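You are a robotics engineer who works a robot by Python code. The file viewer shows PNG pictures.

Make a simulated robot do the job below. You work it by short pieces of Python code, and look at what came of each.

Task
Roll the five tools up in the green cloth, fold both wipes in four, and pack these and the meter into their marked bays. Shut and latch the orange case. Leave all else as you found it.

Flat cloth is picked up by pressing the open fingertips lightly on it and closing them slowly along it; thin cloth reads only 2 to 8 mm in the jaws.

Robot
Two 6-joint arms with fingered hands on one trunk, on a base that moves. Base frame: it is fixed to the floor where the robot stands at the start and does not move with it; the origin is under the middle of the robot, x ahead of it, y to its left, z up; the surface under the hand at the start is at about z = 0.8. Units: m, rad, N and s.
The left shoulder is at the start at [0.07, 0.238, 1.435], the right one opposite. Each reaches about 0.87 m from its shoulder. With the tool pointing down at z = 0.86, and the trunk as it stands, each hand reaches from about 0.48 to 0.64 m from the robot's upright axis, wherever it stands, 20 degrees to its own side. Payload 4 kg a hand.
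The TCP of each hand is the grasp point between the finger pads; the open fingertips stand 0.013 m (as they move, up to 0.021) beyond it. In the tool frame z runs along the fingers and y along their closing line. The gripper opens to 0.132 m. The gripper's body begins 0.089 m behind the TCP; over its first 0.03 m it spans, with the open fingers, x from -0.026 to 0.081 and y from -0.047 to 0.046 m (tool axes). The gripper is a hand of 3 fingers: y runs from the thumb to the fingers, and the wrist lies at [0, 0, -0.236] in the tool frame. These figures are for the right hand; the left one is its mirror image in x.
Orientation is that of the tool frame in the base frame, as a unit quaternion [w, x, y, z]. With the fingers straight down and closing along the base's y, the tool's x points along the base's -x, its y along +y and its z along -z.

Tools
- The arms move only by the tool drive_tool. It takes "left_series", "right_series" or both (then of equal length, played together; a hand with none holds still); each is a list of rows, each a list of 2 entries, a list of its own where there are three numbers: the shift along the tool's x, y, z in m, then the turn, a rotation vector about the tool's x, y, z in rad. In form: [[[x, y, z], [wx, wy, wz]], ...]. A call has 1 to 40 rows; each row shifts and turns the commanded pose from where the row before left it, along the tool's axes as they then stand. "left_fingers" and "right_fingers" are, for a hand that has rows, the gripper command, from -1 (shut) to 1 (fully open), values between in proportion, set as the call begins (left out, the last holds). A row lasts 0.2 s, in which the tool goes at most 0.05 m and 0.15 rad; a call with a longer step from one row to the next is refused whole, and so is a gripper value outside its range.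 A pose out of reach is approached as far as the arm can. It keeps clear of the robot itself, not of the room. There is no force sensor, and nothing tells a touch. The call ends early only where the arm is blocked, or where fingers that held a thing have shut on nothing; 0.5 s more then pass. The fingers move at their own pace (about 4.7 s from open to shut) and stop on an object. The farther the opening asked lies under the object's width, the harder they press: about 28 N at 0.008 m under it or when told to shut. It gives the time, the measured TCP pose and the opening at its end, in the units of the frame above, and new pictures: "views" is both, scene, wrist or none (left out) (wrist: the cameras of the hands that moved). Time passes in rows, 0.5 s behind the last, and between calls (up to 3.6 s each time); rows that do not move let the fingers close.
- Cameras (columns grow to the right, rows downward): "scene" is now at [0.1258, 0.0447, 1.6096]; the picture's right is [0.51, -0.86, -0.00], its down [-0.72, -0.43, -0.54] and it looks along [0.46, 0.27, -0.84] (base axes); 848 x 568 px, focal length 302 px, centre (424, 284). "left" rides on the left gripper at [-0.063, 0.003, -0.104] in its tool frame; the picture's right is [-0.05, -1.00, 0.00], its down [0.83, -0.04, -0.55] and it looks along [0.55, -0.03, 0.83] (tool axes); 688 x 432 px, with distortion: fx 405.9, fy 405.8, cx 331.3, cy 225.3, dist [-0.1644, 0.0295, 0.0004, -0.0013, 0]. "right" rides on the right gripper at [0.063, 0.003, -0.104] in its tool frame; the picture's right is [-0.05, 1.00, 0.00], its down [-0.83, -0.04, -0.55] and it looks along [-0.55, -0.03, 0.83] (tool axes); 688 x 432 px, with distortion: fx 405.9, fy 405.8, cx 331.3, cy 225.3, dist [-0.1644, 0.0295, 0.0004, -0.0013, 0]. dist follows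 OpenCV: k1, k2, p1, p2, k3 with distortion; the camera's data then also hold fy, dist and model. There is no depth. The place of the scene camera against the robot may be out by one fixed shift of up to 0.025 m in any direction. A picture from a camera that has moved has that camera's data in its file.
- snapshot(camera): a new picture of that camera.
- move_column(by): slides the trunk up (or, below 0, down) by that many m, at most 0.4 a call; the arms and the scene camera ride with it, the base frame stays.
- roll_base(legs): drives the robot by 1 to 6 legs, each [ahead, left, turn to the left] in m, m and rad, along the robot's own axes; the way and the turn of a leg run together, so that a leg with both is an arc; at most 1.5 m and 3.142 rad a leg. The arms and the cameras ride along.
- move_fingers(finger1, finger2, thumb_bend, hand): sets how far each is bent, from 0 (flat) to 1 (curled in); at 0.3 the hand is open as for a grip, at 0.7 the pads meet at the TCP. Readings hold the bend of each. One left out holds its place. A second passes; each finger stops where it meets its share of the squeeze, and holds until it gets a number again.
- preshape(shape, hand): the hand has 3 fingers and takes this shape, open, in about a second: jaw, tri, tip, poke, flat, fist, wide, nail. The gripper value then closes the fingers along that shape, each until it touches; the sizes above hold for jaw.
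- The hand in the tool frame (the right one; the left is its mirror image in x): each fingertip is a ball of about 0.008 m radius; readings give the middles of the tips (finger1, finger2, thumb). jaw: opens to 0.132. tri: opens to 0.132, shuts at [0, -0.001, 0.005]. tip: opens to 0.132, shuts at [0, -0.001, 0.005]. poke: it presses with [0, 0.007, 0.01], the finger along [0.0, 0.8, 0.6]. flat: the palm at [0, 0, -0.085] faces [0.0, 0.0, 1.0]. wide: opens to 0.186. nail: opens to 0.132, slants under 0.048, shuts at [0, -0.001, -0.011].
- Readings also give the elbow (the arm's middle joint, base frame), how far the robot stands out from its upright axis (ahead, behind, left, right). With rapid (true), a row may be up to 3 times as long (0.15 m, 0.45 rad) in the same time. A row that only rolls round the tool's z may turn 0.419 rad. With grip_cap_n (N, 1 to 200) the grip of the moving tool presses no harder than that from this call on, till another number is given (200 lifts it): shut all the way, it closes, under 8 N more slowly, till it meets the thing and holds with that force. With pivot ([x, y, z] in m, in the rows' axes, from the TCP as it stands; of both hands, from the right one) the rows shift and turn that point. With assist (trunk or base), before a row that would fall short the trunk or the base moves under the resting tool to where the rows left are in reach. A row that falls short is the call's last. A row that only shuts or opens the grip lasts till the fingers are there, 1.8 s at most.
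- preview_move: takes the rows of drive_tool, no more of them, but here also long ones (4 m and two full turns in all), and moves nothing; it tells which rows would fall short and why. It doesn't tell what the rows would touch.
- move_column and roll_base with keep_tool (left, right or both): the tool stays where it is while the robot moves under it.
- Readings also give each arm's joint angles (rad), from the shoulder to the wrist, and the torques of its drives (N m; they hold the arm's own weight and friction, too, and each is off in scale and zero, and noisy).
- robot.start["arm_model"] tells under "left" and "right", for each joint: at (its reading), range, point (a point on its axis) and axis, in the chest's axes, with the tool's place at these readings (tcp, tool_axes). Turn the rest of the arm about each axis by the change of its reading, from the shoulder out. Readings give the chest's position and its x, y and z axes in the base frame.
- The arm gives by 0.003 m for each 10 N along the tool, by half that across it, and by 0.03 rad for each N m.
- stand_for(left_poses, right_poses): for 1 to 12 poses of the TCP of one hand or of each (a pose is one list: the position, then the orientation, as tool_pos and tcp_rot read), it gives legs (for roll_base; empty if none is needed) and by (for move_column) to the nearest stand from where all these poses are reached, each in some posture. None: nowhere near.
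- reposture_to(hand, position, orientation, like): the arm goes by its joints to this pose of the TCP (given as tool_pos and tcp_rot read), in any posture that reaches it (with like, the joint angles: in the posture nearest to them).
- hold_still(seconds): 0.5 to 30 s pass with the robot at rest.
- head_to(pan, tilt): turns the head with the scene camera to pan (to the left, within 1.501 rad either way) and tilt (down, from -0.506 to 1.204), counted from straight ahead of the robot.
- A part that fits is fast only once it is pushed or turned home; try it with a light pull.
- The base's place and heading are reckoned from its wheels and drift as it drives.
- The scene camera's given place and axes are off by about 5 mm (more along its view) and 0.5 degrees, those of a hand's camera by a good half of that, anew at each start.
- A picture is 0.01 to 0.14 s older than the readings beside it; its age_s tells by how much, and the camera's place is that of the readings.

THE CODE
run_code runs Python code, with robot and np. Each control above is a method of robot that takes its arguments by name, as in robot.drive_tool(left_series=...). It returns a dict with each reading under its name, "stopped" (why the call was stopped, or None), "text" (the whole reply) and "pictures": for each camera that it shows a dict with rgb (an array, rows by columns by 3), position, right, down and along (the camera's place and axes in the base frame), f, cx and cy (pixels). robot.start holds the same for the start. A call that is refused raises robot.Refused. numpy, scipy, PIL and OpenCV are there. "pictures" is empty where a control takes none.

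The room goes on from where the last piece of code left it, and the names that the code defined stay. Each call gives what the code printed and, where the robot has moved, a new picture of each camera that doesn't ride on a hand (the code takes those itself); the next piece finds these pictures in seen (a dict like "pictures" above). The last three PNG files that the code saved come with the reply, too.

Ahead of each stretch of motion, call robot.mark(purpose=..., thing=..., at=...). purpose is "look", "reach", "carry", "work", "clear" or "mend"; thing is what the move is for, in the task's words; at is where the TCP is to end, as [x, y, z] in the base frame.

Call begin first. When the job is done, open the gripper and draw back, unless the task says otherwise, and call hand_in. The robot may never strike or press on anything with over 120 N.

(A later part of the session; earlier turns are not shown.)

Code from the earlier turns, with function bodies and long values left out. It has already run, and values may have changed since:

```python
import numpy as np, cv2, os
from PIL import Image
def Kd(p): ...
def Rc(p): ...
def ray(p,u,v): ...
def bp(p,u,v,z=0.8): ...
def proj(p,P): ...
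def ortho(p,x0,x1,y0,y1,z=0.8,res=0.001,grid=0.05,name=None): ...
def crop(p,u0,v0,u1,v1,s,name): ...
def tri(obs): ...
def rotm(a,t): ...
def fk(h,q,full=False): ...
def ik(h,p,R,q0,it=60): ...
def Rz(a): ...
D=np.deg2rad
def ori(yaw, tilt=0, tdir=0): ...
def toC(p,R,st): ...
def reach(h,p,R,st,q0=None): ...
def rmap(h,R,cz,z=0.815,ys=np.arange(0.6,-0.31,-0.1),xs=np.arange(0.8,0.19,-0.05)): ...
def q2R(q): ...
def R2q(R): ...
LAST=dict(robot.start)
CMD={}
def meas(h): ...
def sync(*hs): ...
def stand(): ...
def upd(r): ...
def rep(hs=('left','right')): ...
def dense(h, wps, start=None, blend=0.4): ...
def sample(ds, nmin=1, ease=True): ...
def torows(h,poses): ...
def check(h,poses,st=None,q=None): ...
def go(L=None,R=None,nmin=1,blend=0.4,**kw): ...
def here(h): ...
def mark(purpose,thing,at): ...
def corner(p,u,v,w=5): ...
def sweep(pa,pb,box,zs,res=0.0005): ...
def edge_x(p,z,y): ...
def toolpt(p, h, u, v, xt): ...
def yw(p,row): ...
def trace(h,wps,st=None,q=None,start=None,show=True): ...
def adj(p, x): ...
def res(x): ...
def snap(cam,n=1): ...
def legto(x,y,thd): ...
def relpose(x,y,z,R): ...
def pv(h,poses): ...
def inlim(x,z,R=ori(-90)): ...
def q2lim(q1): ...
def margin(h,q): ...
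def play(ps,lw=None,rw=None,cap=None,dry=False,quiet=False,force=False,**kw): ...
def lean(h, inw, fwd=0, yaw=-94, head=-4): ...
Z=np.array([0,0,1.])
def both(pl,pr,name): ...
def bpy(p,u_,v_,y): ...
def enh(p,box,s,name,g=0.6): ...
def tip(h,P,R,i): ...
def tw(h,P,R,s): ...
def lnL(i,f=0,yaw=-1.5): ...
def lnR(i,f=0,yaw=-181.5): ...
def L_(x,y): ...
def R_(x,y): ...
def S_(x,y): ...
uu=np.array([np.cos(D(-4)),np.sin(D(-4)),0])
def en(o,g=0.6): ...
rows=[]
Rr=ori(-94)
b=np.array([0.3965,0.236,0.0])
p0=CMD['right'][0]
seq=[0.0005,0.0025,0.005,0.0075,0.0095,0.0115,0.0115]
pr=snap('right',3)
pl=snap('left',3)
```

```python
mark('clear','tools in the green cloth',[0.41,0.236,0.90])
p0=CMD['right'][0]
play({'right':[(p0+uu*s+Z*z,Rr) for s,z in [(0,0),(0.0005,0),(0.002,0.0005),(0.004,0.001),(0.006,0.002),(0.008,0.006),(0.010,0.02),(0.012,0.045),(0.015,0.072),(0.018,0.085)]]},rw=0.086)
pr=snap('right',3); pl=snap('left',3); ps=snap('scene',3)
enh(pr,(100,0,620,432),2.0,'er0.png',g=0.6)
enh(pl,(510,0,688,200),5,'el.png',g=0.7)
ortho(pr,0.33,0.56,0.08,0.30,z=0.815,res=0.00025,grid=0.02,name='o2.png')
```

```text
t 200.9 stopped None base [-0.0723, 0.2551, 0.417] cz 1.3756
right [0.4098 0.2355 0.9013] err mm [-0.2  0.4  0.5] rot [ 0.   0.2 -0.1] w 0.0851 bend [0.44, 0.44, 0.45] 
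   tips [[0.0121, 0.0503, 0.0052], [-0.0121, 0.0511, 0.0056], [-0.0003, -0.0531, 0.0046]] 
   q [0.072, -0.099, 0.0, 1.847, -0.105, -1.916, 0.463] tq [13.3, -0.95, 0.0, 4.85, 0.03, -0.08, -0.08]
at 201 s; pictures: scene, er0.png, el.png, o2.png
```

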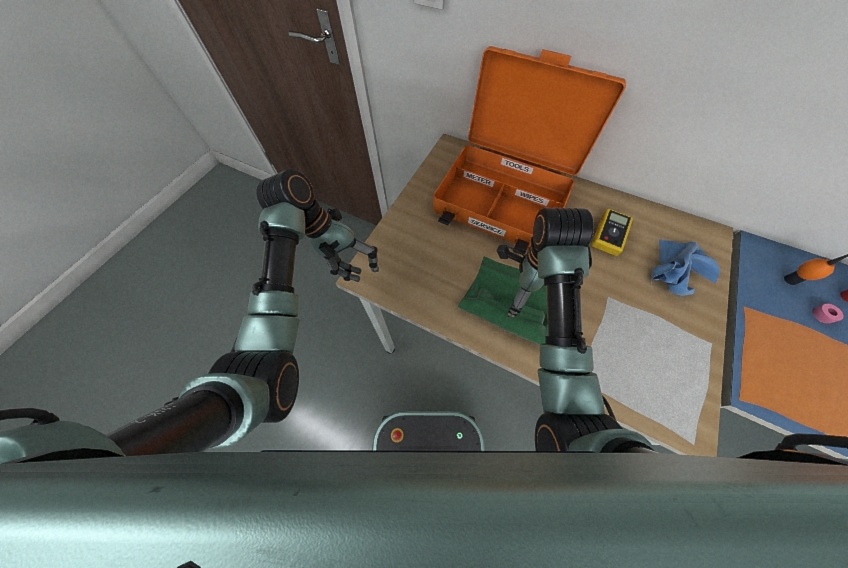

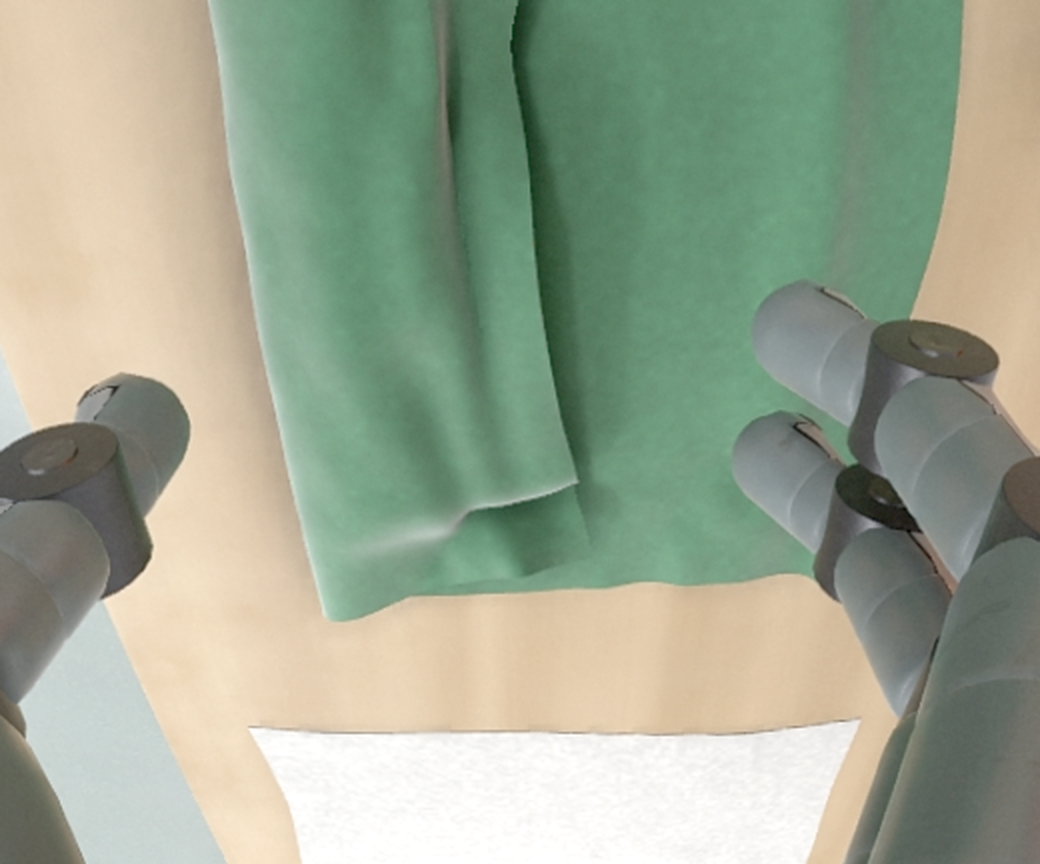

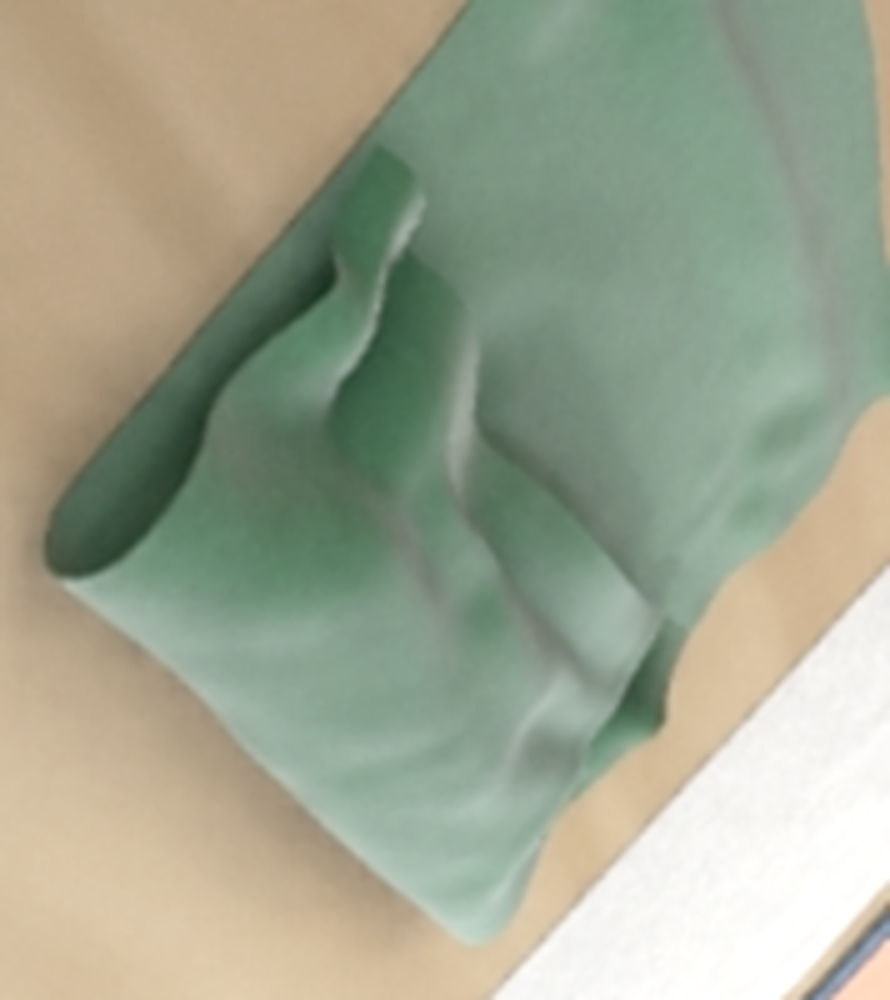

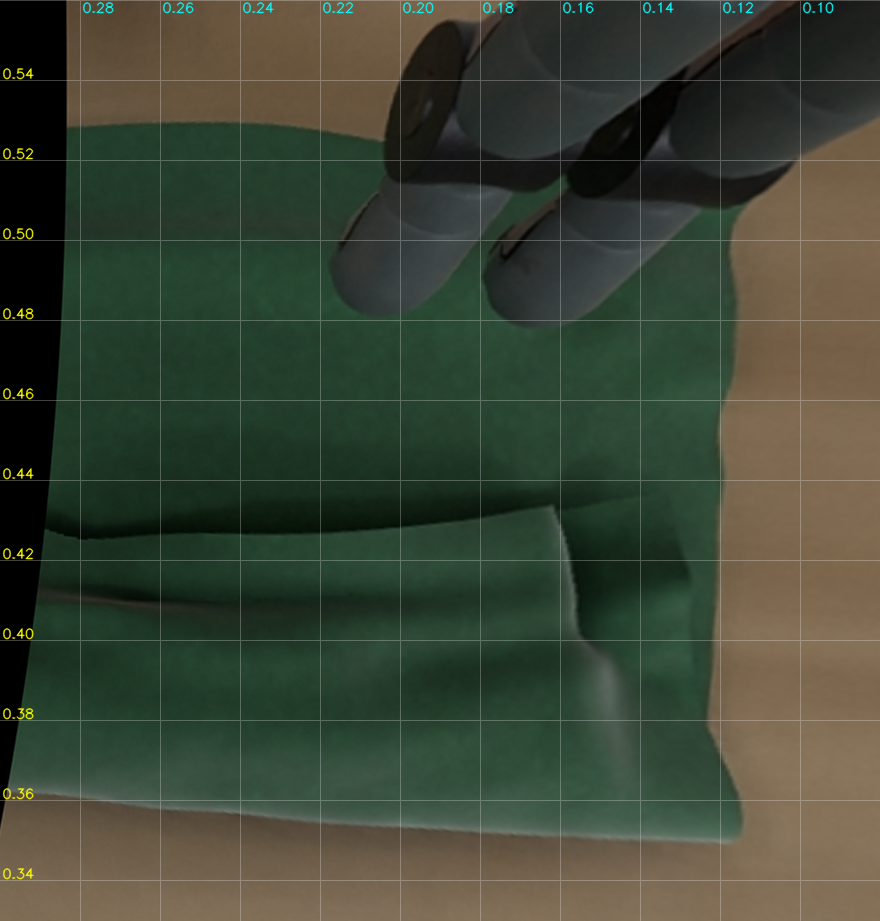

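```python
HD=-2.5
def lnL(i,f=0,yaw=None): return lean('left',i,f,HD if yaw is None else yaw,HD)
def lnR(i,f=0,yaw=None): return lean('right',i,f,HD-180 if yaw is None else yaw,HD)
u=np.array([np.cos(D(HD)),np.sin(D(HD)),0]); v=np.array([-u[1],u[0],0])
for bx in (-0.05,-0.06,-0.07):
  for cz in (1.3756,1.35):
    st=(bx+0.0054,0.252+0.0024,D(HD),cz)
    out=[]
    for p,R in [([0.524,0.317,0.8123],lnL(0)),([0.524,0.307,0.8123],lnL(0)),([0.49,0.31,0.875],lnL(14,5)),([0.425,0.318,0.895],lnL(26,14)),([0.37,0.32,0.865],lnL(34,20)),([0.35,0.32,0.83],lnL(36,22)),([0.35,0.32,0.83],lnL(34,10))]:
        q,e=reach('left',np.array(p),R,st); out.append((round(e,4),round(margin('left',q),3)))
    print(bx,cz,[(float(a),float(b)) for a,b in out])
```

```text
-0.05 1.3756 [(0.0001, -0.001), (0.0, -0.012), (0.0002, -0.071), (0.0, -0.001), (0.0001, 0.092), (0.0, 0.119), (0.0, 0.1)]
-0.05 1.35 [(0.0, -0.026), (0.0, -0.037), (0.0, -0.085), (0.0, -0.015), (0.0001, 0.084), (0.0, 0.113), (0.0, 0.092)]
-0.06 1.3756 [(0.0, 0.019), (0.0, 0.007), (0.0, -0.062), (0.0, 0.007), (0.0001, 0.096), (0.0, 0.122), (0.0, 0.103)]
-0.06 1.35 [(0.0, -0.002), (0.0001, -0.015), (0.0, -0.072), (0.0, -0.006), (0.0001, 0.089), (0.0, 0.117), (0.0, 0.097)]
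-0.07 1.3756 [(0.0, 0.039), (0.0, 0.03), (0.0, -0.039), (0.0, 0.015), (0.0001, 0.1), (0.0, 0.125), (0.0, 0.107)]
-0.07 1.35 [(0.0, 0.016), (0.0, 0.004), (0.0, -0.049), (0.0, 0.003), (0.0001, 0.093), (0.0002, 0.121), (0.0, 0.101)]
at 201 s; pictures: none, as the robot has not moved
```

```python
mark('reach','green cloth',[0.524,0.317,0.812])
r=upd(robot.roll_base(legs=[legto(-0.069,0.251,-2.5)])); sync(); print(r['stopped'],LAST['robot x, y, heading'])
print(CMD['right'][0],CMD['left'][0])
ps=snap('scene',3)
ortho(ps,0.30,0.60,0.04,0.42,z=0.8015,res=0.0003,grid=0.05,name='o.png')
```

```text
None [-0.0675, 0.2468, -0.044]
[0.354  0.0171 0.9005] [0.4224 0.3704 0.9203]
at 203 s; pictures: scene, o.png
```

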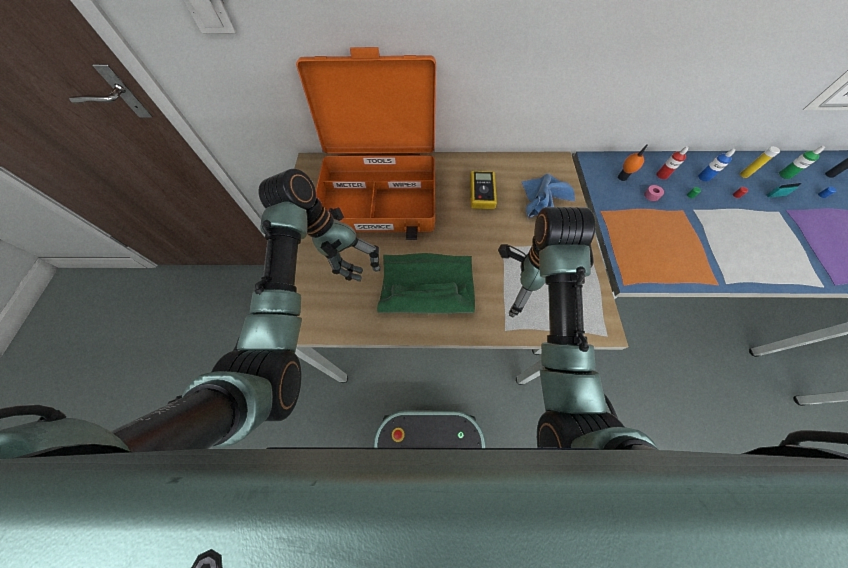

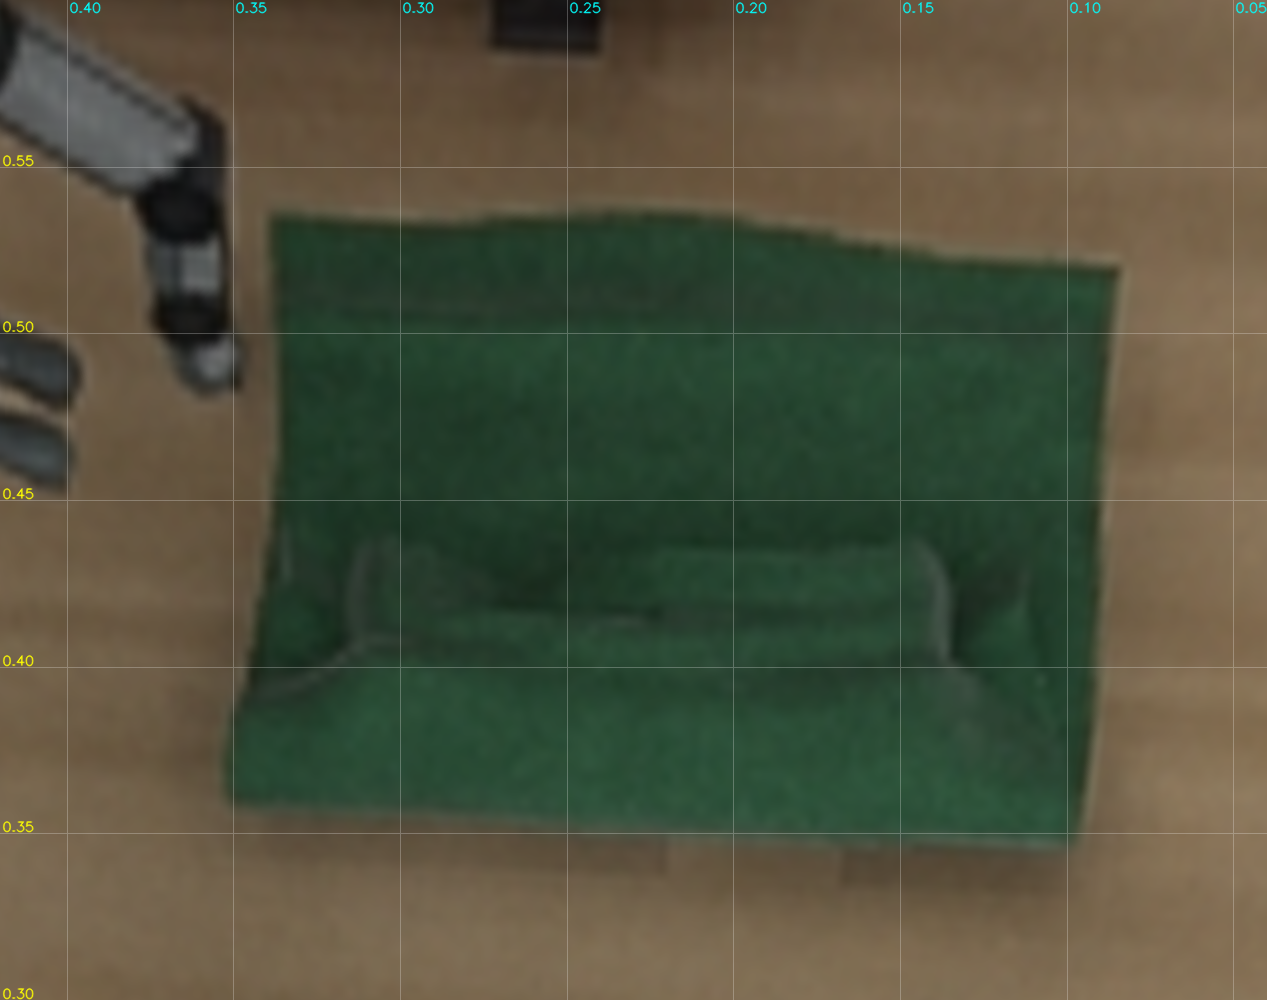

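```python
A=np.array([0.526,0.3175,0]); B=np.array([0.5165,0.1295,0])
Lw=[([0.48,0.35,0.895],lnL(14,0),0.03),(A+Z*0.85+v*0.002,lnL(3),0.03),(A+Z*0.835,lnL(0),0.015)]
Rw=[([0.45,0.06,0.895],lean('right',8,0,-155,HD),0.03),(B+Z*0.85-v*0.004,lnR(3),0.03),(B+Z*0.835,lnR(0),0.015)]
go(L=Lw,R=Rw,dry=True)
```

```text
left 11 rows; margin, ik err, q (np.float64(0.031), np.float64(0.0001), array([ 0.68, -0.25,  0.  ,  0.69, -0.19, -1.4 ,  1.76]))
right 11 rows; margin, ik err, q (np.float64(0.023), np.float64(0.0001), array([ 0.68, -0.25,  0.  ,  0.7 , -0.2 , -1.4 ,  1.77]))
every row is in reach
left fingertips at the last pose, as now bent (base frame): [[0.539, 0.341, 0.83], [0.515, 0.342, 0.83], [0.525, 0.293, 0.831]]
right fingertips at the last pose, as now bent (base frame): [[0.526, 0.078, 0.83], [0.502, 0.079, 0.829], [0.519, 0.182, 0.831]]
at 203 s; pictures: scene
```

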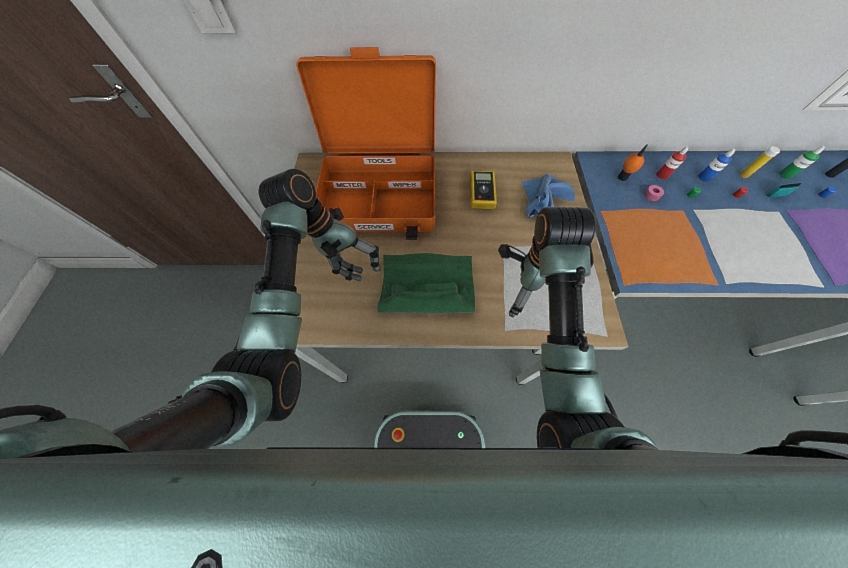

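```python
go(L=Lw,R=Rw,lw=0.032,rw=0.032)
pl=snap('left',3); pr=snap('right',3)
a=ortho(pl,0.47,0.58,0.25,0.39,z=0.8015,res=0.0002,grid=0.02); b=ortho(pr,0.47,0.58,0.06,0.20,z=0.8015,res=0.0002,grid=0.02)
Image.fromarray(np.concatenate([a,b],1)).save('o2.png')
both(pl,pr,'both.png')
```

```text
t 205.7 stopped None base [-0.0675, 0.2468, -0.044] cz 1.3756
left [0.5252 0.3169 0.8351] err mm [-0.8 -0.6  0.1] rot [-0.  -0.1  0.2] w 0.033 bend [0.6, 0.6, 0.6] 
   tips [[-0.0124, 0.0245, 0.0049], [0.0121, 0.0239, 0.005], [0.0, -0.0254, 0.0035]] 
   q [0.661, -0.25, 0.0, 0.744, -0.199, -1.417, 1.761] tq [10.78, -5.51, -0.75, 6.16, 0.11, 0.25, 0.0]
right [0.5169 0.1302 0.8357] err mm [0.4 0.7 0.7] rot [-0.1 -0.2 -0.1] w 0.031 bend [0.61, 0.6, 0.6] 
   tips [[0.012, 0.023, 0.0051], [-0.0117, 0.0238, 0.0045], [0.0003, -0.0249, 0.0044]] 
   q [0.668, -0.258, 0.0, 0.728, -0.208, -1.41, 1.765] tq [23.18, -2.15, 0.01, 5.18, 0.12, 0.11, -0.11]
at 206 s; pictures: scene, o2.png, both.png
```

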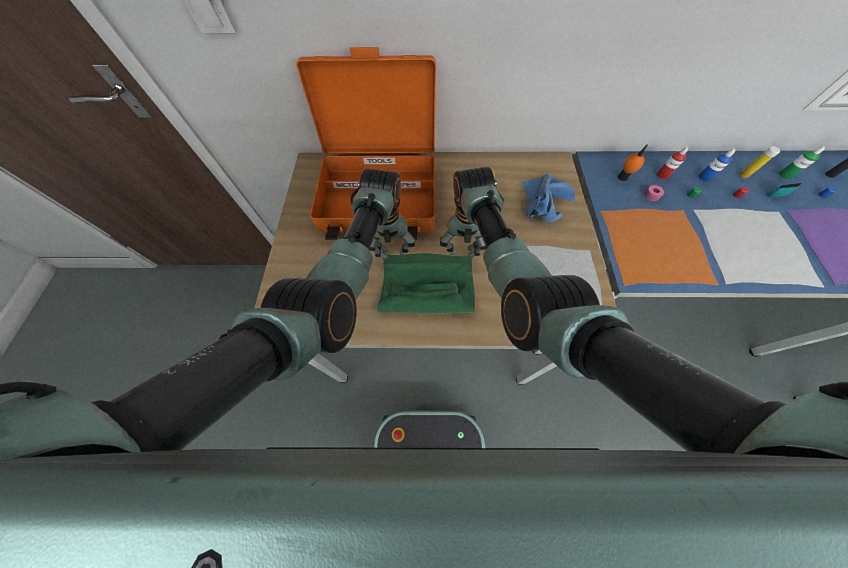

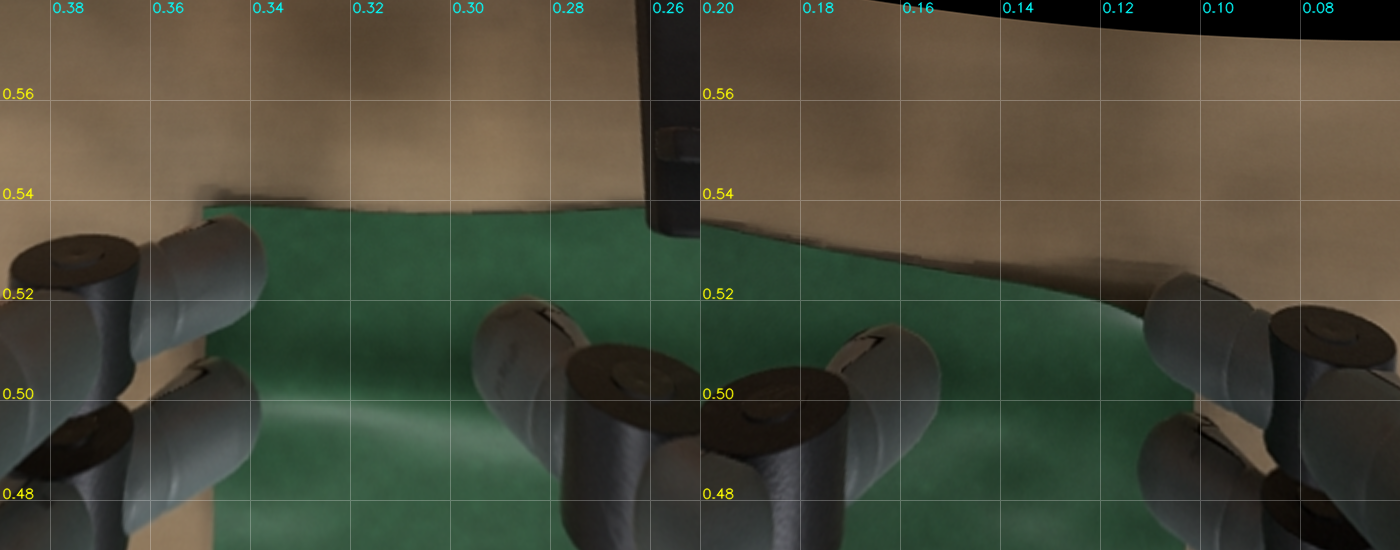

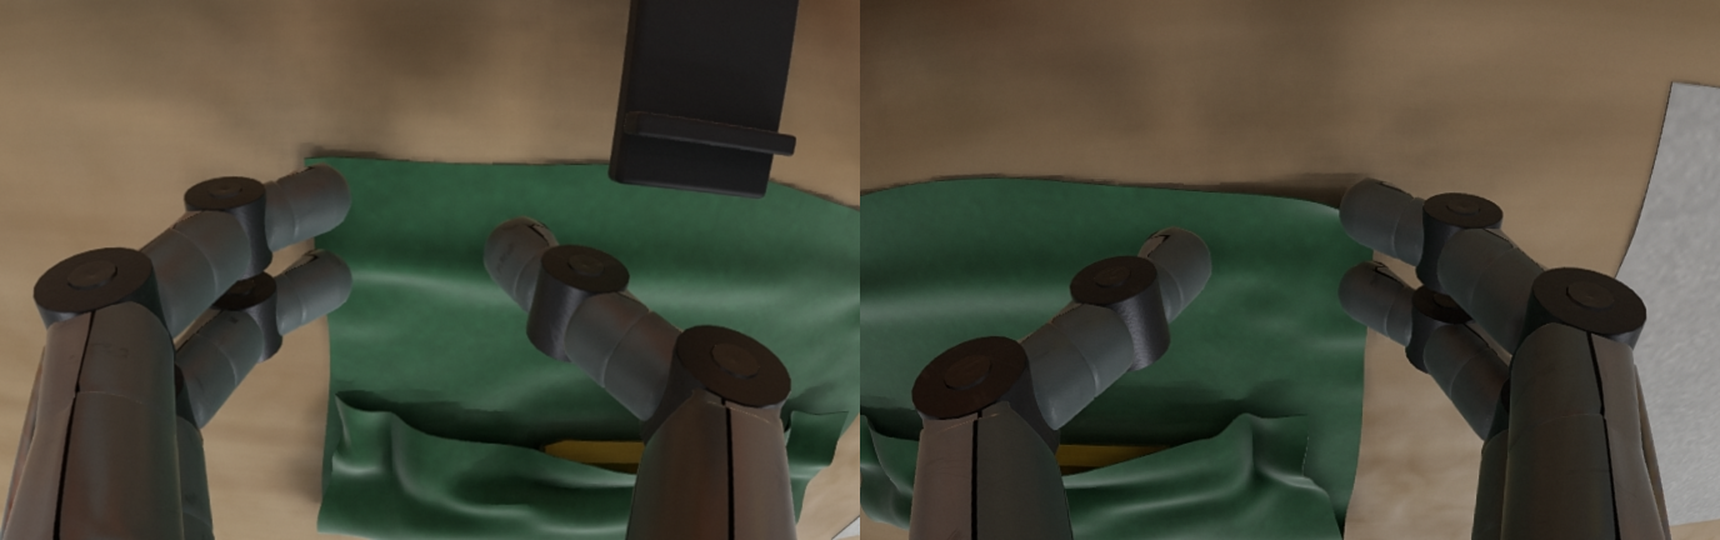

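```python
A=np.array([0.5305,0.3165,0]); B=np.array([0.5185,0.133,0])
mark('reach','green cloth',A+Z*0.8123)
go(L=[(A+Z*0.821,lnL(0),0.01),(A+Z*0.8123,lnL(0),0.004)],R=[(B+Z*0.821,lnR(0),0.01),(B+Z*0.8123,lnR(0),0.004)])
seq=[0.001,0.0035,0.006,0.0085,0.011,0.013,0.014,0.014]
PL=[(A+Z*0.8123-v*s,lnL(0)) for s in seq]; PR=[(B+Z*0.8123+v*s,lnR(0)) for s in seq]
print(play({'left':PL,'right':PR},dry=True))
```

```text
t 207.0 stopped None base [-0.0675, 0.2468, -0.044] cz 1.3758
left [0.5312 0.3163 0.8144] err mm [ 0.7 -0.2  2.1] rot [ 0.1 -0.2  0.2] w 0.0333 bend [0.6, 0.61, 0.6] 
   tips [[-0.0124, 0.0245, 0.0049], [0.0121, 0.0239, 0.005], [0.0, -0.0254, 0.0035]] 
   q [0.757, -0.234, 0.0, 0.506, -0.18, -1.276, 1.791] tq [10.31, -4.36, -0.84, 4.39, 0.29, 0.4, 0.04]
right [0.5196 0.133  0.8142] err mm [1.1 0.  1.9] rot [-0.1 -0.3 -0. ] w 0.0314 bend [0.61, 0.61, 0.6] 
   tips [[0.012, 0.023, 0.0051], [-0.0117, 0.0238, 0.0045], [0.0003, -0.0249, 0.0044]] 
   q [0.747, -0.25, 0.0, 0.518, -0.194, -1.279, 1.794] tq [21.29, -1.8, 0.01, 3.63, 0.21, 0.44, 0.03]
left 8 rows; margin, ik err, q (np.float64(0.052), np.float64(0.0002), array([ 0.85, -0.25,  0.  ,  0.3 , -0.18, -1.18,  1.83]))
right 8 rows; margin, ik err, q (np.float64(0.033), np.float64(0.0001), array([ 0.81, -0.26,  0.  ,  0.38, -0.19, -1.22,  1.83]))
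every row is in reach
left fingertips at the last pose, as now bent (base frame): [[0.543, 0.326, 0.808], [0.519, 0.327, 0.808], [0.528, 0.278, 0.809]]
right fingertips at the last pose, as now bent (base frame): [[0.53, 0.123, 0.808], [0.506, 0.123, 0.808], [0.52, 0.172, 0.809]]
True
at 207 s; pictures: scene
```

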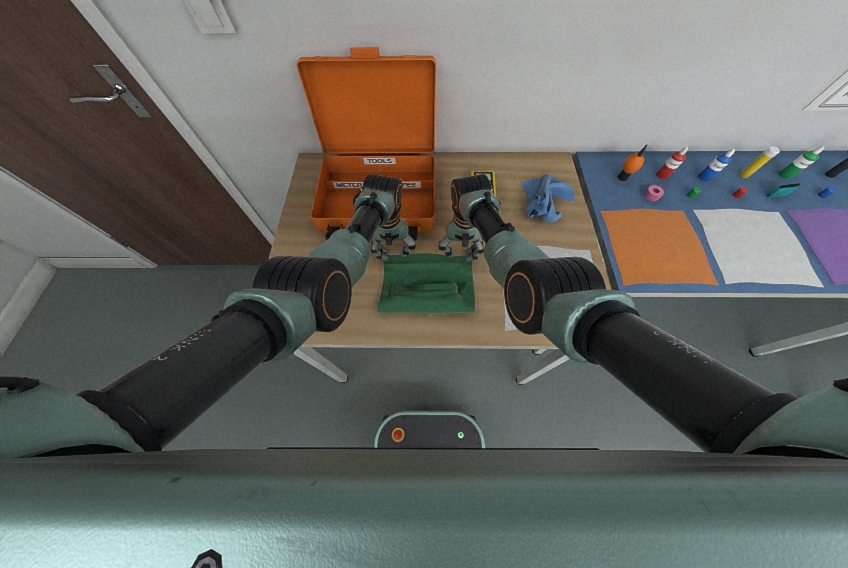

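```python
play({'left':PL,'right':PR},lw=0,rw=0,cap=22)
A2=A-v*0.014; B2=B+v*0.014
mark('work','green cloth',[0.352,0.318,0.832])
go(L=[(A2-u*0.004+Z*0.83+v*0.001,lnL(3,0),0.01),(A2-u*0.018+Z*0.853+v*0.003,lnL(11,2),0.02)],R=[(B2-u*0.004+Z*0.83-v*0.001,lnR(3,0),0.01),(B2-u*0.018+Z*0.853-v*0.003,lnR(11,2),0.02)])
pl=snap('left',2); pr=snap('right',2); both(pl,pr,'both.png')
ps=snap('scene',3); enh(ps,(360,225,500,325),9,'e.png')
```

```text
t 209.0 stopped None base [-0.0675, 0.2468, -0.044] cz 1.3757
left [0.5318 0.3006 0.8153] err mm [ 1.9 -1.9  3. ] rot [-0.2 -0.3  0.2] w 0.0 bend [0.72, 0.7, 0.7] 
   tips [[-0.0123, 0.0034, 0.0058], [0.0118, 0.0067, 0.005], [-0.0004, -0.0086, 0.0054]] 
   q [0.806, -0.253, 0.0, 0.414, -0.182, -1.234, 1.822] tq [8.81, -2.3, -0.86, 3.87, -0.23, 0.28, -0.03]
right [0.521  0.1482 0.8153] err mm [1.9 1.2 3. ] rot [ 0.2 -0.5 -0. ] w 0.0 bend [0.72, 0.71, 0.7] 
   tips [[0.0126, 0.0005, 0.0065], [-0.0116, 0.0049, 0.0064], [0.0001, -0.0083, 0.0053]] 
   q [0.785, -0.271, 0.0, 0.443, -0.199, -1.244, 1.824] tq [19.89, -1.54, 0.01, 2.76, -0.19, -0.09, 0.01]
t 211.2 stopped None base [-0.0675, 0.2468, -0.044] cz 1.3756
left [0.5124 0.3062 0.8531] err mm [ 0.4 -0.1  0.1] rot [0.1 0.1 0. ] w 0.0 bend [0.74, 0.72, 0.7] 
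   tips [[-0.0118, -0.004, 0.0041], [0.0114, 0.0028, 0.0055], [-0.0001, -0.0071, 0.0038]] 
   q [0.525, -0.213, 0.0, 1.025, 0.002, -1.503, 1.674] tq [10.14, -3.65, -0.88, 6.06, 0.0, 0.26, 0.0]
right [0.5014 0.1453 0.8526] err mm [ 0.4  0.5 -0.4] rot [-0.   0.2 -0.3] w 0.0 bend [0.74, 0.71, 0.7] 
   tips [[0.0122, -0.0021, 0.0038], [-0.0116, 0.0049, 0.0064], [0.0009, -0.0049, 0.0039]] 
   q [0.518, -0.232, 0.0, 1.028, -0.016, -1.503, 1.681] tq [21.72, -1.81, -0.12, 5.14, -0.08, 0.05, 0.0]
at 211 s; pictures: scene, both.png, e.png
```

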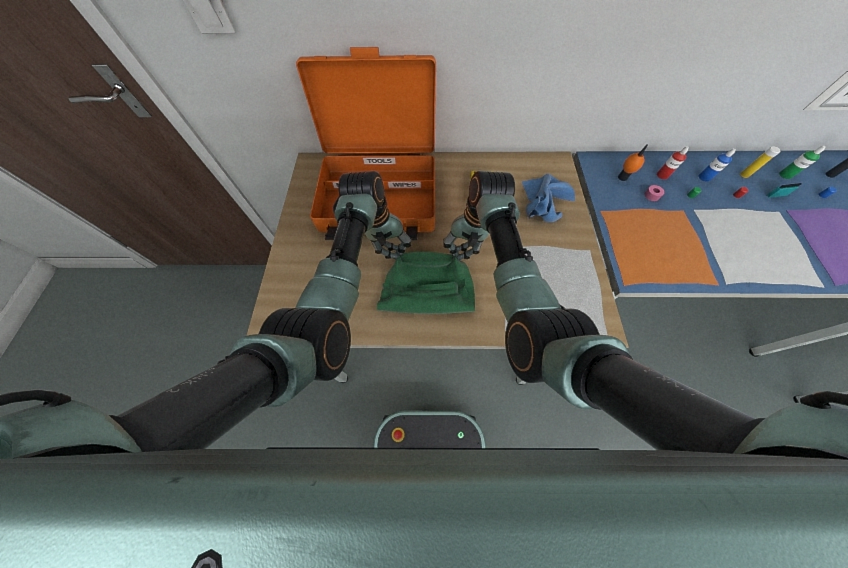

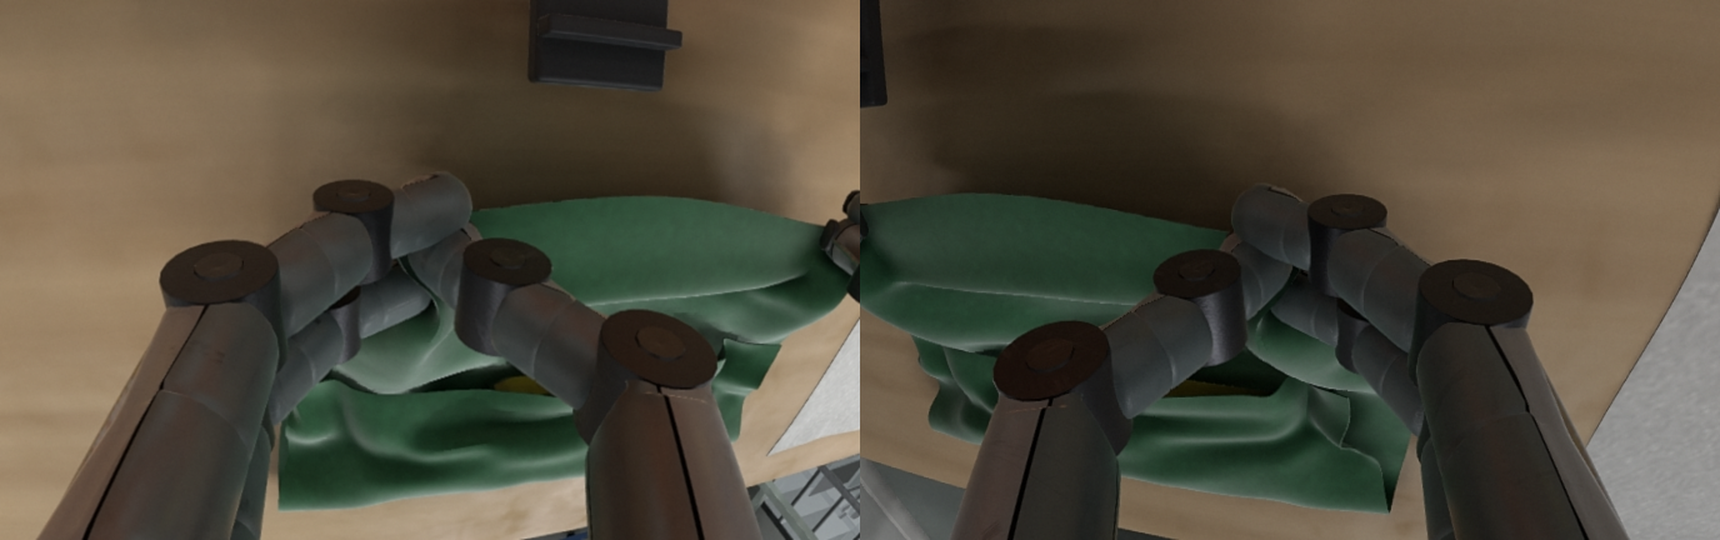

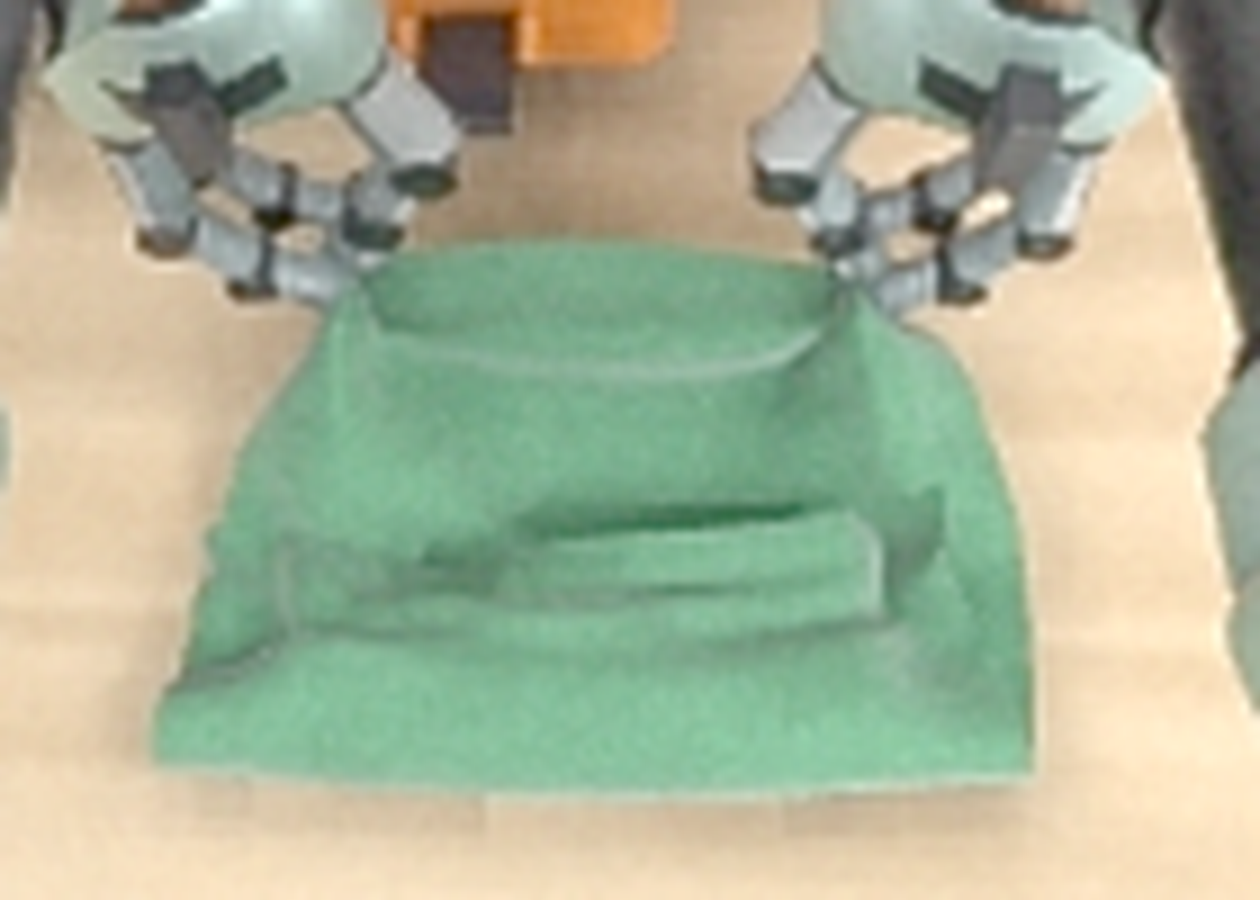

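```python
C0=(A2+B2)/2
def two(s,z,hw,i,f,dx=0.001):
    c=C0+u*s+Z*z
    return (c+v*hw+u*dx,lnL(i,f),0.022),(c-v*hw-u*dx,lnR(i,f),0.022)
W=[two(-0.052,0.882,0.082,21,7),two(-0.095,0.895,0.084,28,14),two(-0.137,0.883,0.085,32,20),two(-0.162,0.864,0.085,34,24),two(-0.175,0.847,0.085,34,26)]
Lw=[w[0] for w in W]; Rw=[w[1] for w in W]
print([w[0].round(3) for w in Lw])
go(L=Lw,R=Rw,dry=True)
go(L=Lw,R=Rw)
pl=snap('left',2); pr=snap('right',2); both(pl,pr,'both.png')
ps=snap('scene',3); enh(ps,(360,250,500,335),9,'e.png')
```

```text
[array([0.477, 0.309, 0.882]), array([0.434, 0.313, 0.895]), array([0.392, 0.316, 0.883]), array([0.367, 0.317, 0.864]), array([0.354, 0.317, 0.847])]
left 10 rows; margin, ik err, q (np.float64(-0.004), np.float64(0.0001), array([-0.26, -0.06,  0.  ,  1.81,  0.59, -1.19,  1.28]))
right 10 rows; margin, ik err, q (np.float64(-0.024), np.float64(0.0), array([-0.27, -0.09,  0.  ,  1.82,  0.57, -1.19,  1.27]))
left hand would fall short: row 2, 3, 4, 5, 6, 7, 8, 9, 10 (row 2: the arm would meet the robot's body; short by 0.005 m and 0.017 rad; another posture of the arm reaches the last pose; with assist the robot looks for a place from which the rows are in reach)
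right hand would fall short: row 1, 2, 3, 4, 5, 6, 7, 8, 9, 10 (row 1: the arm would meet the robot's body; short by 0.01 m and 0.052 rad; another posture of the arm reaches the last pose; with assist the robot looks for a place from which the rows are in reach)
left fingertips at the last pose, as now bent (base frame): [[0.365, 0.311, 0
left 10 rows; margin, ik err, q (np.float64(-0.004), np.float64(0.0001), array([-0.26, -0.06,  0.  ,  1.81,  0.59, -1.19,  1.28]))
right 10 rows; margin, ik err, q (np.float64(-0.024), np.float64(0.0), array([-0.27, -0.09,  0.  ,  1.82,  0.57, -1.19,  1.27]))
left hand would fall short: row 2, 3, 4, 5, 6, 7, 8, 9, 10 (row 2: the arm would meet the robot's body; short by 0.005 m and 0.017 rad; another posture of the arm reaches the last pose; with assist the robot looks for a place from which the rows are in reach)
right hand would fall short: row 1, 2, 3, 4, 5, 6, 7, 8, 9, 10 (row 1: the arm would meet the robot's body; short by 0.01 m and 0.052 rad; another posture of the arm reaches the last pose; with assist the robot looks for a place from which the rows are in reach)
left fingertips at the last pose, as now bent (base frame): [[0.365, 0.311, 0
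Traceback (most recent call last):
  File "code99", line 10, in <module>
    go(L=Lw,R=Rw)
    ~~^^^^^^^^^^^
  File "code7", line 81, in go
    return play(sample(ds,nmin),**kw)
  File "code50", line 12, in play
    if not ok and not force: raise RuntimeError('not reachable')
                             ^^^^^^^^^^^^^^^^^^^^^^^^^^^^^^^^^^^
RuntimeError: not reachable
at 211 s; pictures: scene
```

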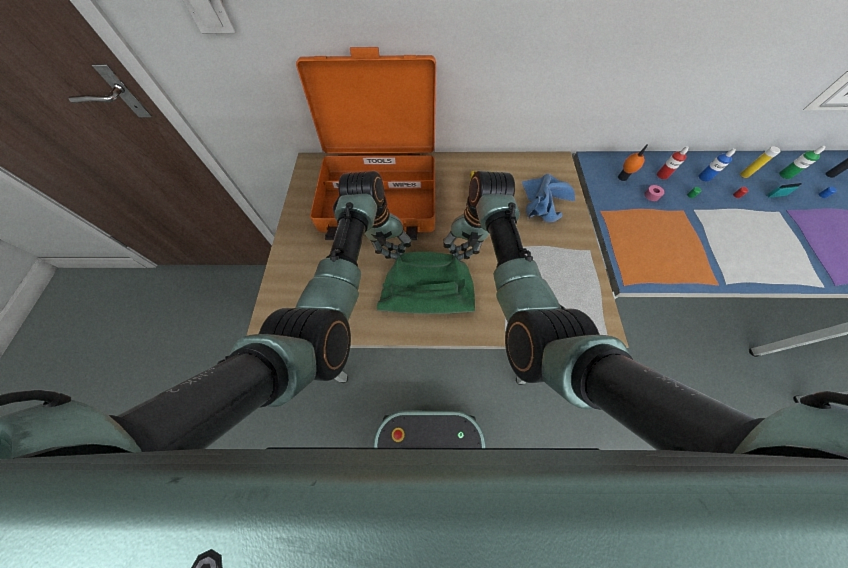

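```python
W=[two(-0.030,0.866,0.081,20,2),two(-0.055,0.883,0.082,27,6),two(-0.095,0.895,0.084,33,13),two(-0.137,0.883,0.085,35,20),two(-0.162,0.864,0.085,35,24),two(-0.175,0.847,0.085,34,26)]
Lw=[w[0] for w in W]; Rw=[w[1] for w in W]
if go(L=Lw,R=Rw,dry=True):
    go(L=Lw,R=Rw)
    pl=snap('left',2); pr=snap('right',2); both(pl,pr,'both.png')
    ps=snap('scene',3); enh(ps,(360,250,500,335),9,'e.png')
```

```text
left 10 rows; margin, ik err, q (np.float64(0.04), np.float64(0.0001), array([-0.26, -0.06,  0.  ,  1.81,  0.59, -1.19,  1.28]))
right 10 rows; margin, ik err, q (np.float64(0.021), np.float64(0.0001), array([-0.27, -0.09,  0.  ,  1.82,  0.57, -1.19,  1.27]))
every row is in reach
left fingertips at the last pose, as now bent (base frame): [[0.365, 0.311, 0.852], [0.346, 0.317, 0.837], [0.353, 0.309, 0.848]]
right fingertips at the last pose, as now bent (base frame): [[0.357, 0.151, 0.85], [0.337, 0.147, 0.835], [0.345, 0.154, 0.847]]
t 213.7 stopped None base [-0.0675, 0.2468, -0.044] cz 1.3756
left [0.3539 0.3168 0.8467] err mm [-0.5 -0.5 -0.3] rot [-0.  -0.1 -0.2] w 0.0 bend [0.74, 0.72, 0.7] 
   tips [[-0.0121, -0.0032, 0.0047], [0.0118, 0.0037, 0.0051], [0.0001, -0.005, 0.0035]] 
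   q [-0.262, -0.063, 0.0, 1.813, 0.593, -1.192, 1.278] tq [2.94, -1.09, -0.91, 6.53, 0.33, 0.34, 0.02]
right [0.3447 0.1479 0.847 ] err mm [-0.3  0.4  0. ] rot [-0.1  0.1 -0.2] w 0.0 bend [0.74, 0.71, 0.7] 
   tips [[0.0122, -0.0021, 0.0038], [-0.0116, 0.0049, 0.0064], [-0.0003, -0.0043, 0.0044]] 
   q [-0.265, -0.091, 0.0, 1.817, 0.565, -1.197, 1.272] tq [6.74, -0.54, 0.18, 5.68, 0.31, 0.16, 0.02]
at 214 s; pictures: scene, both.png, e.png
```

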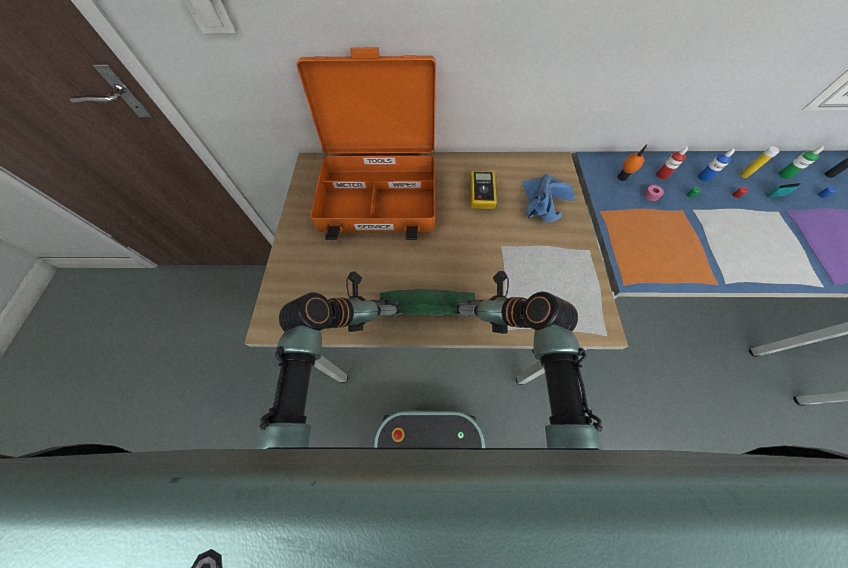

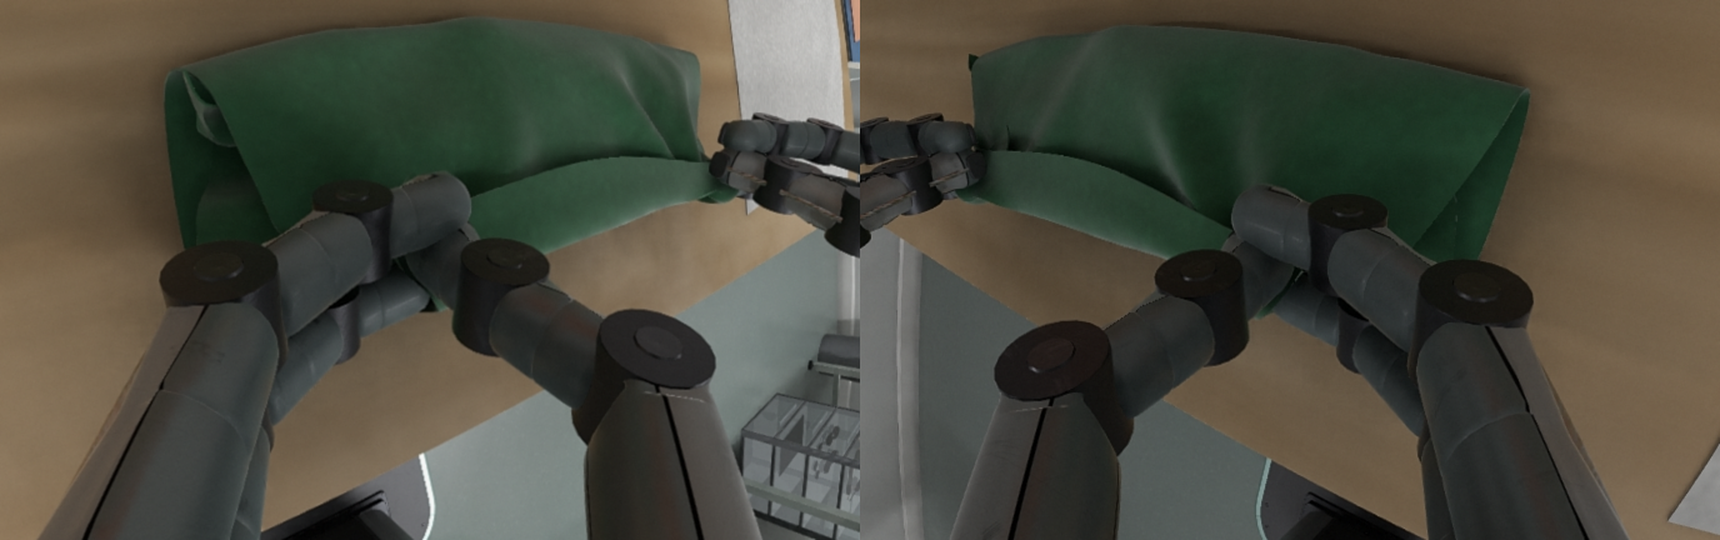

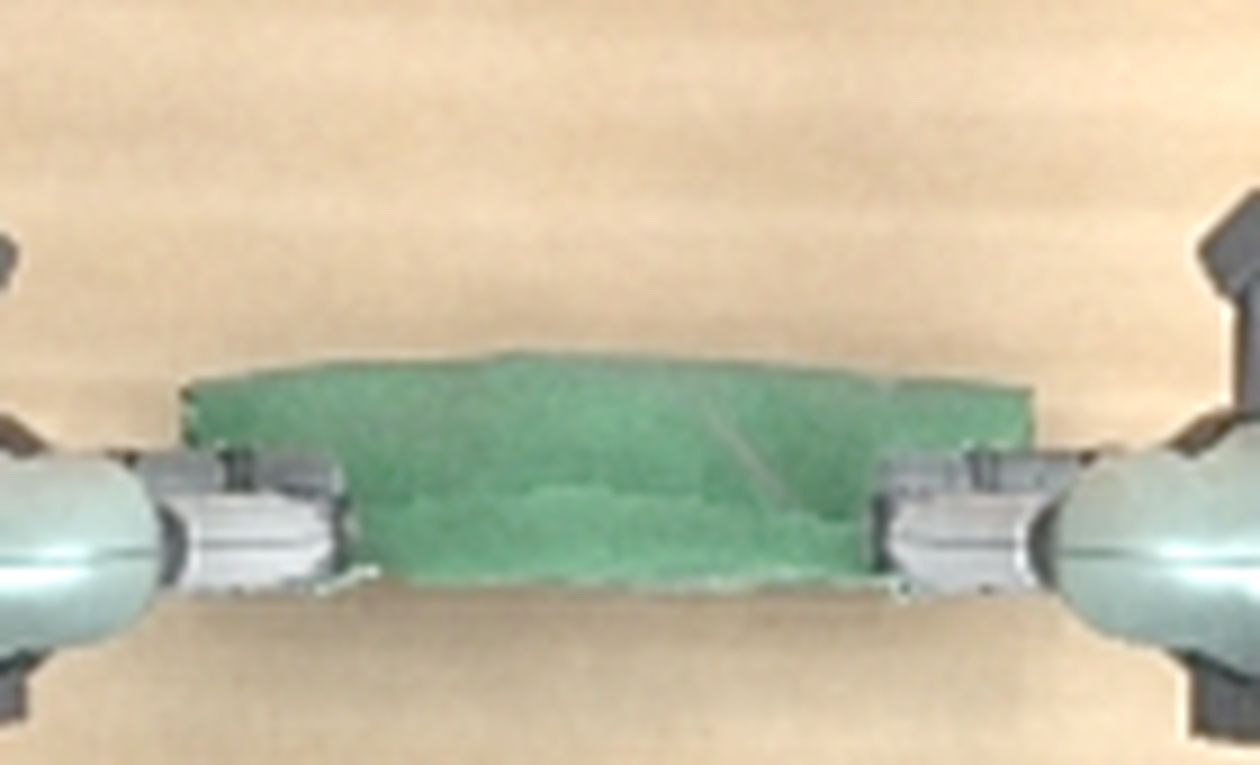

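```python
print(pl['position'],pr['position'])
rows=[]
for z in (0.812,0.830):
    a=en(ortho(pl,0.32,0.45,0.08,0.38,z=z,res=0.00035,grid=0.02)); b=en(ortho(pr,0.32,0.45,0.08,0.38,z=z,res=0.00035,grid=0.02))
    rows.append(np.concatenate([a,b],1))
Image.fromarray(np.concatenate(rows,0)).save('cmp.png')
ortho(ps,0.30,0.46,0.06,0.40,z=0.82,res=0.00025,grid=0.02,name='o.png')
enh(pl,(110,0,600,230),3.4,'el.png',g=0.55)
```

```text
[0.377  0.3778 0.9501] [0.36516183 0.08711302 0.94964547]
at 214 s; pictures: cmp.png, o.png, el.png
```

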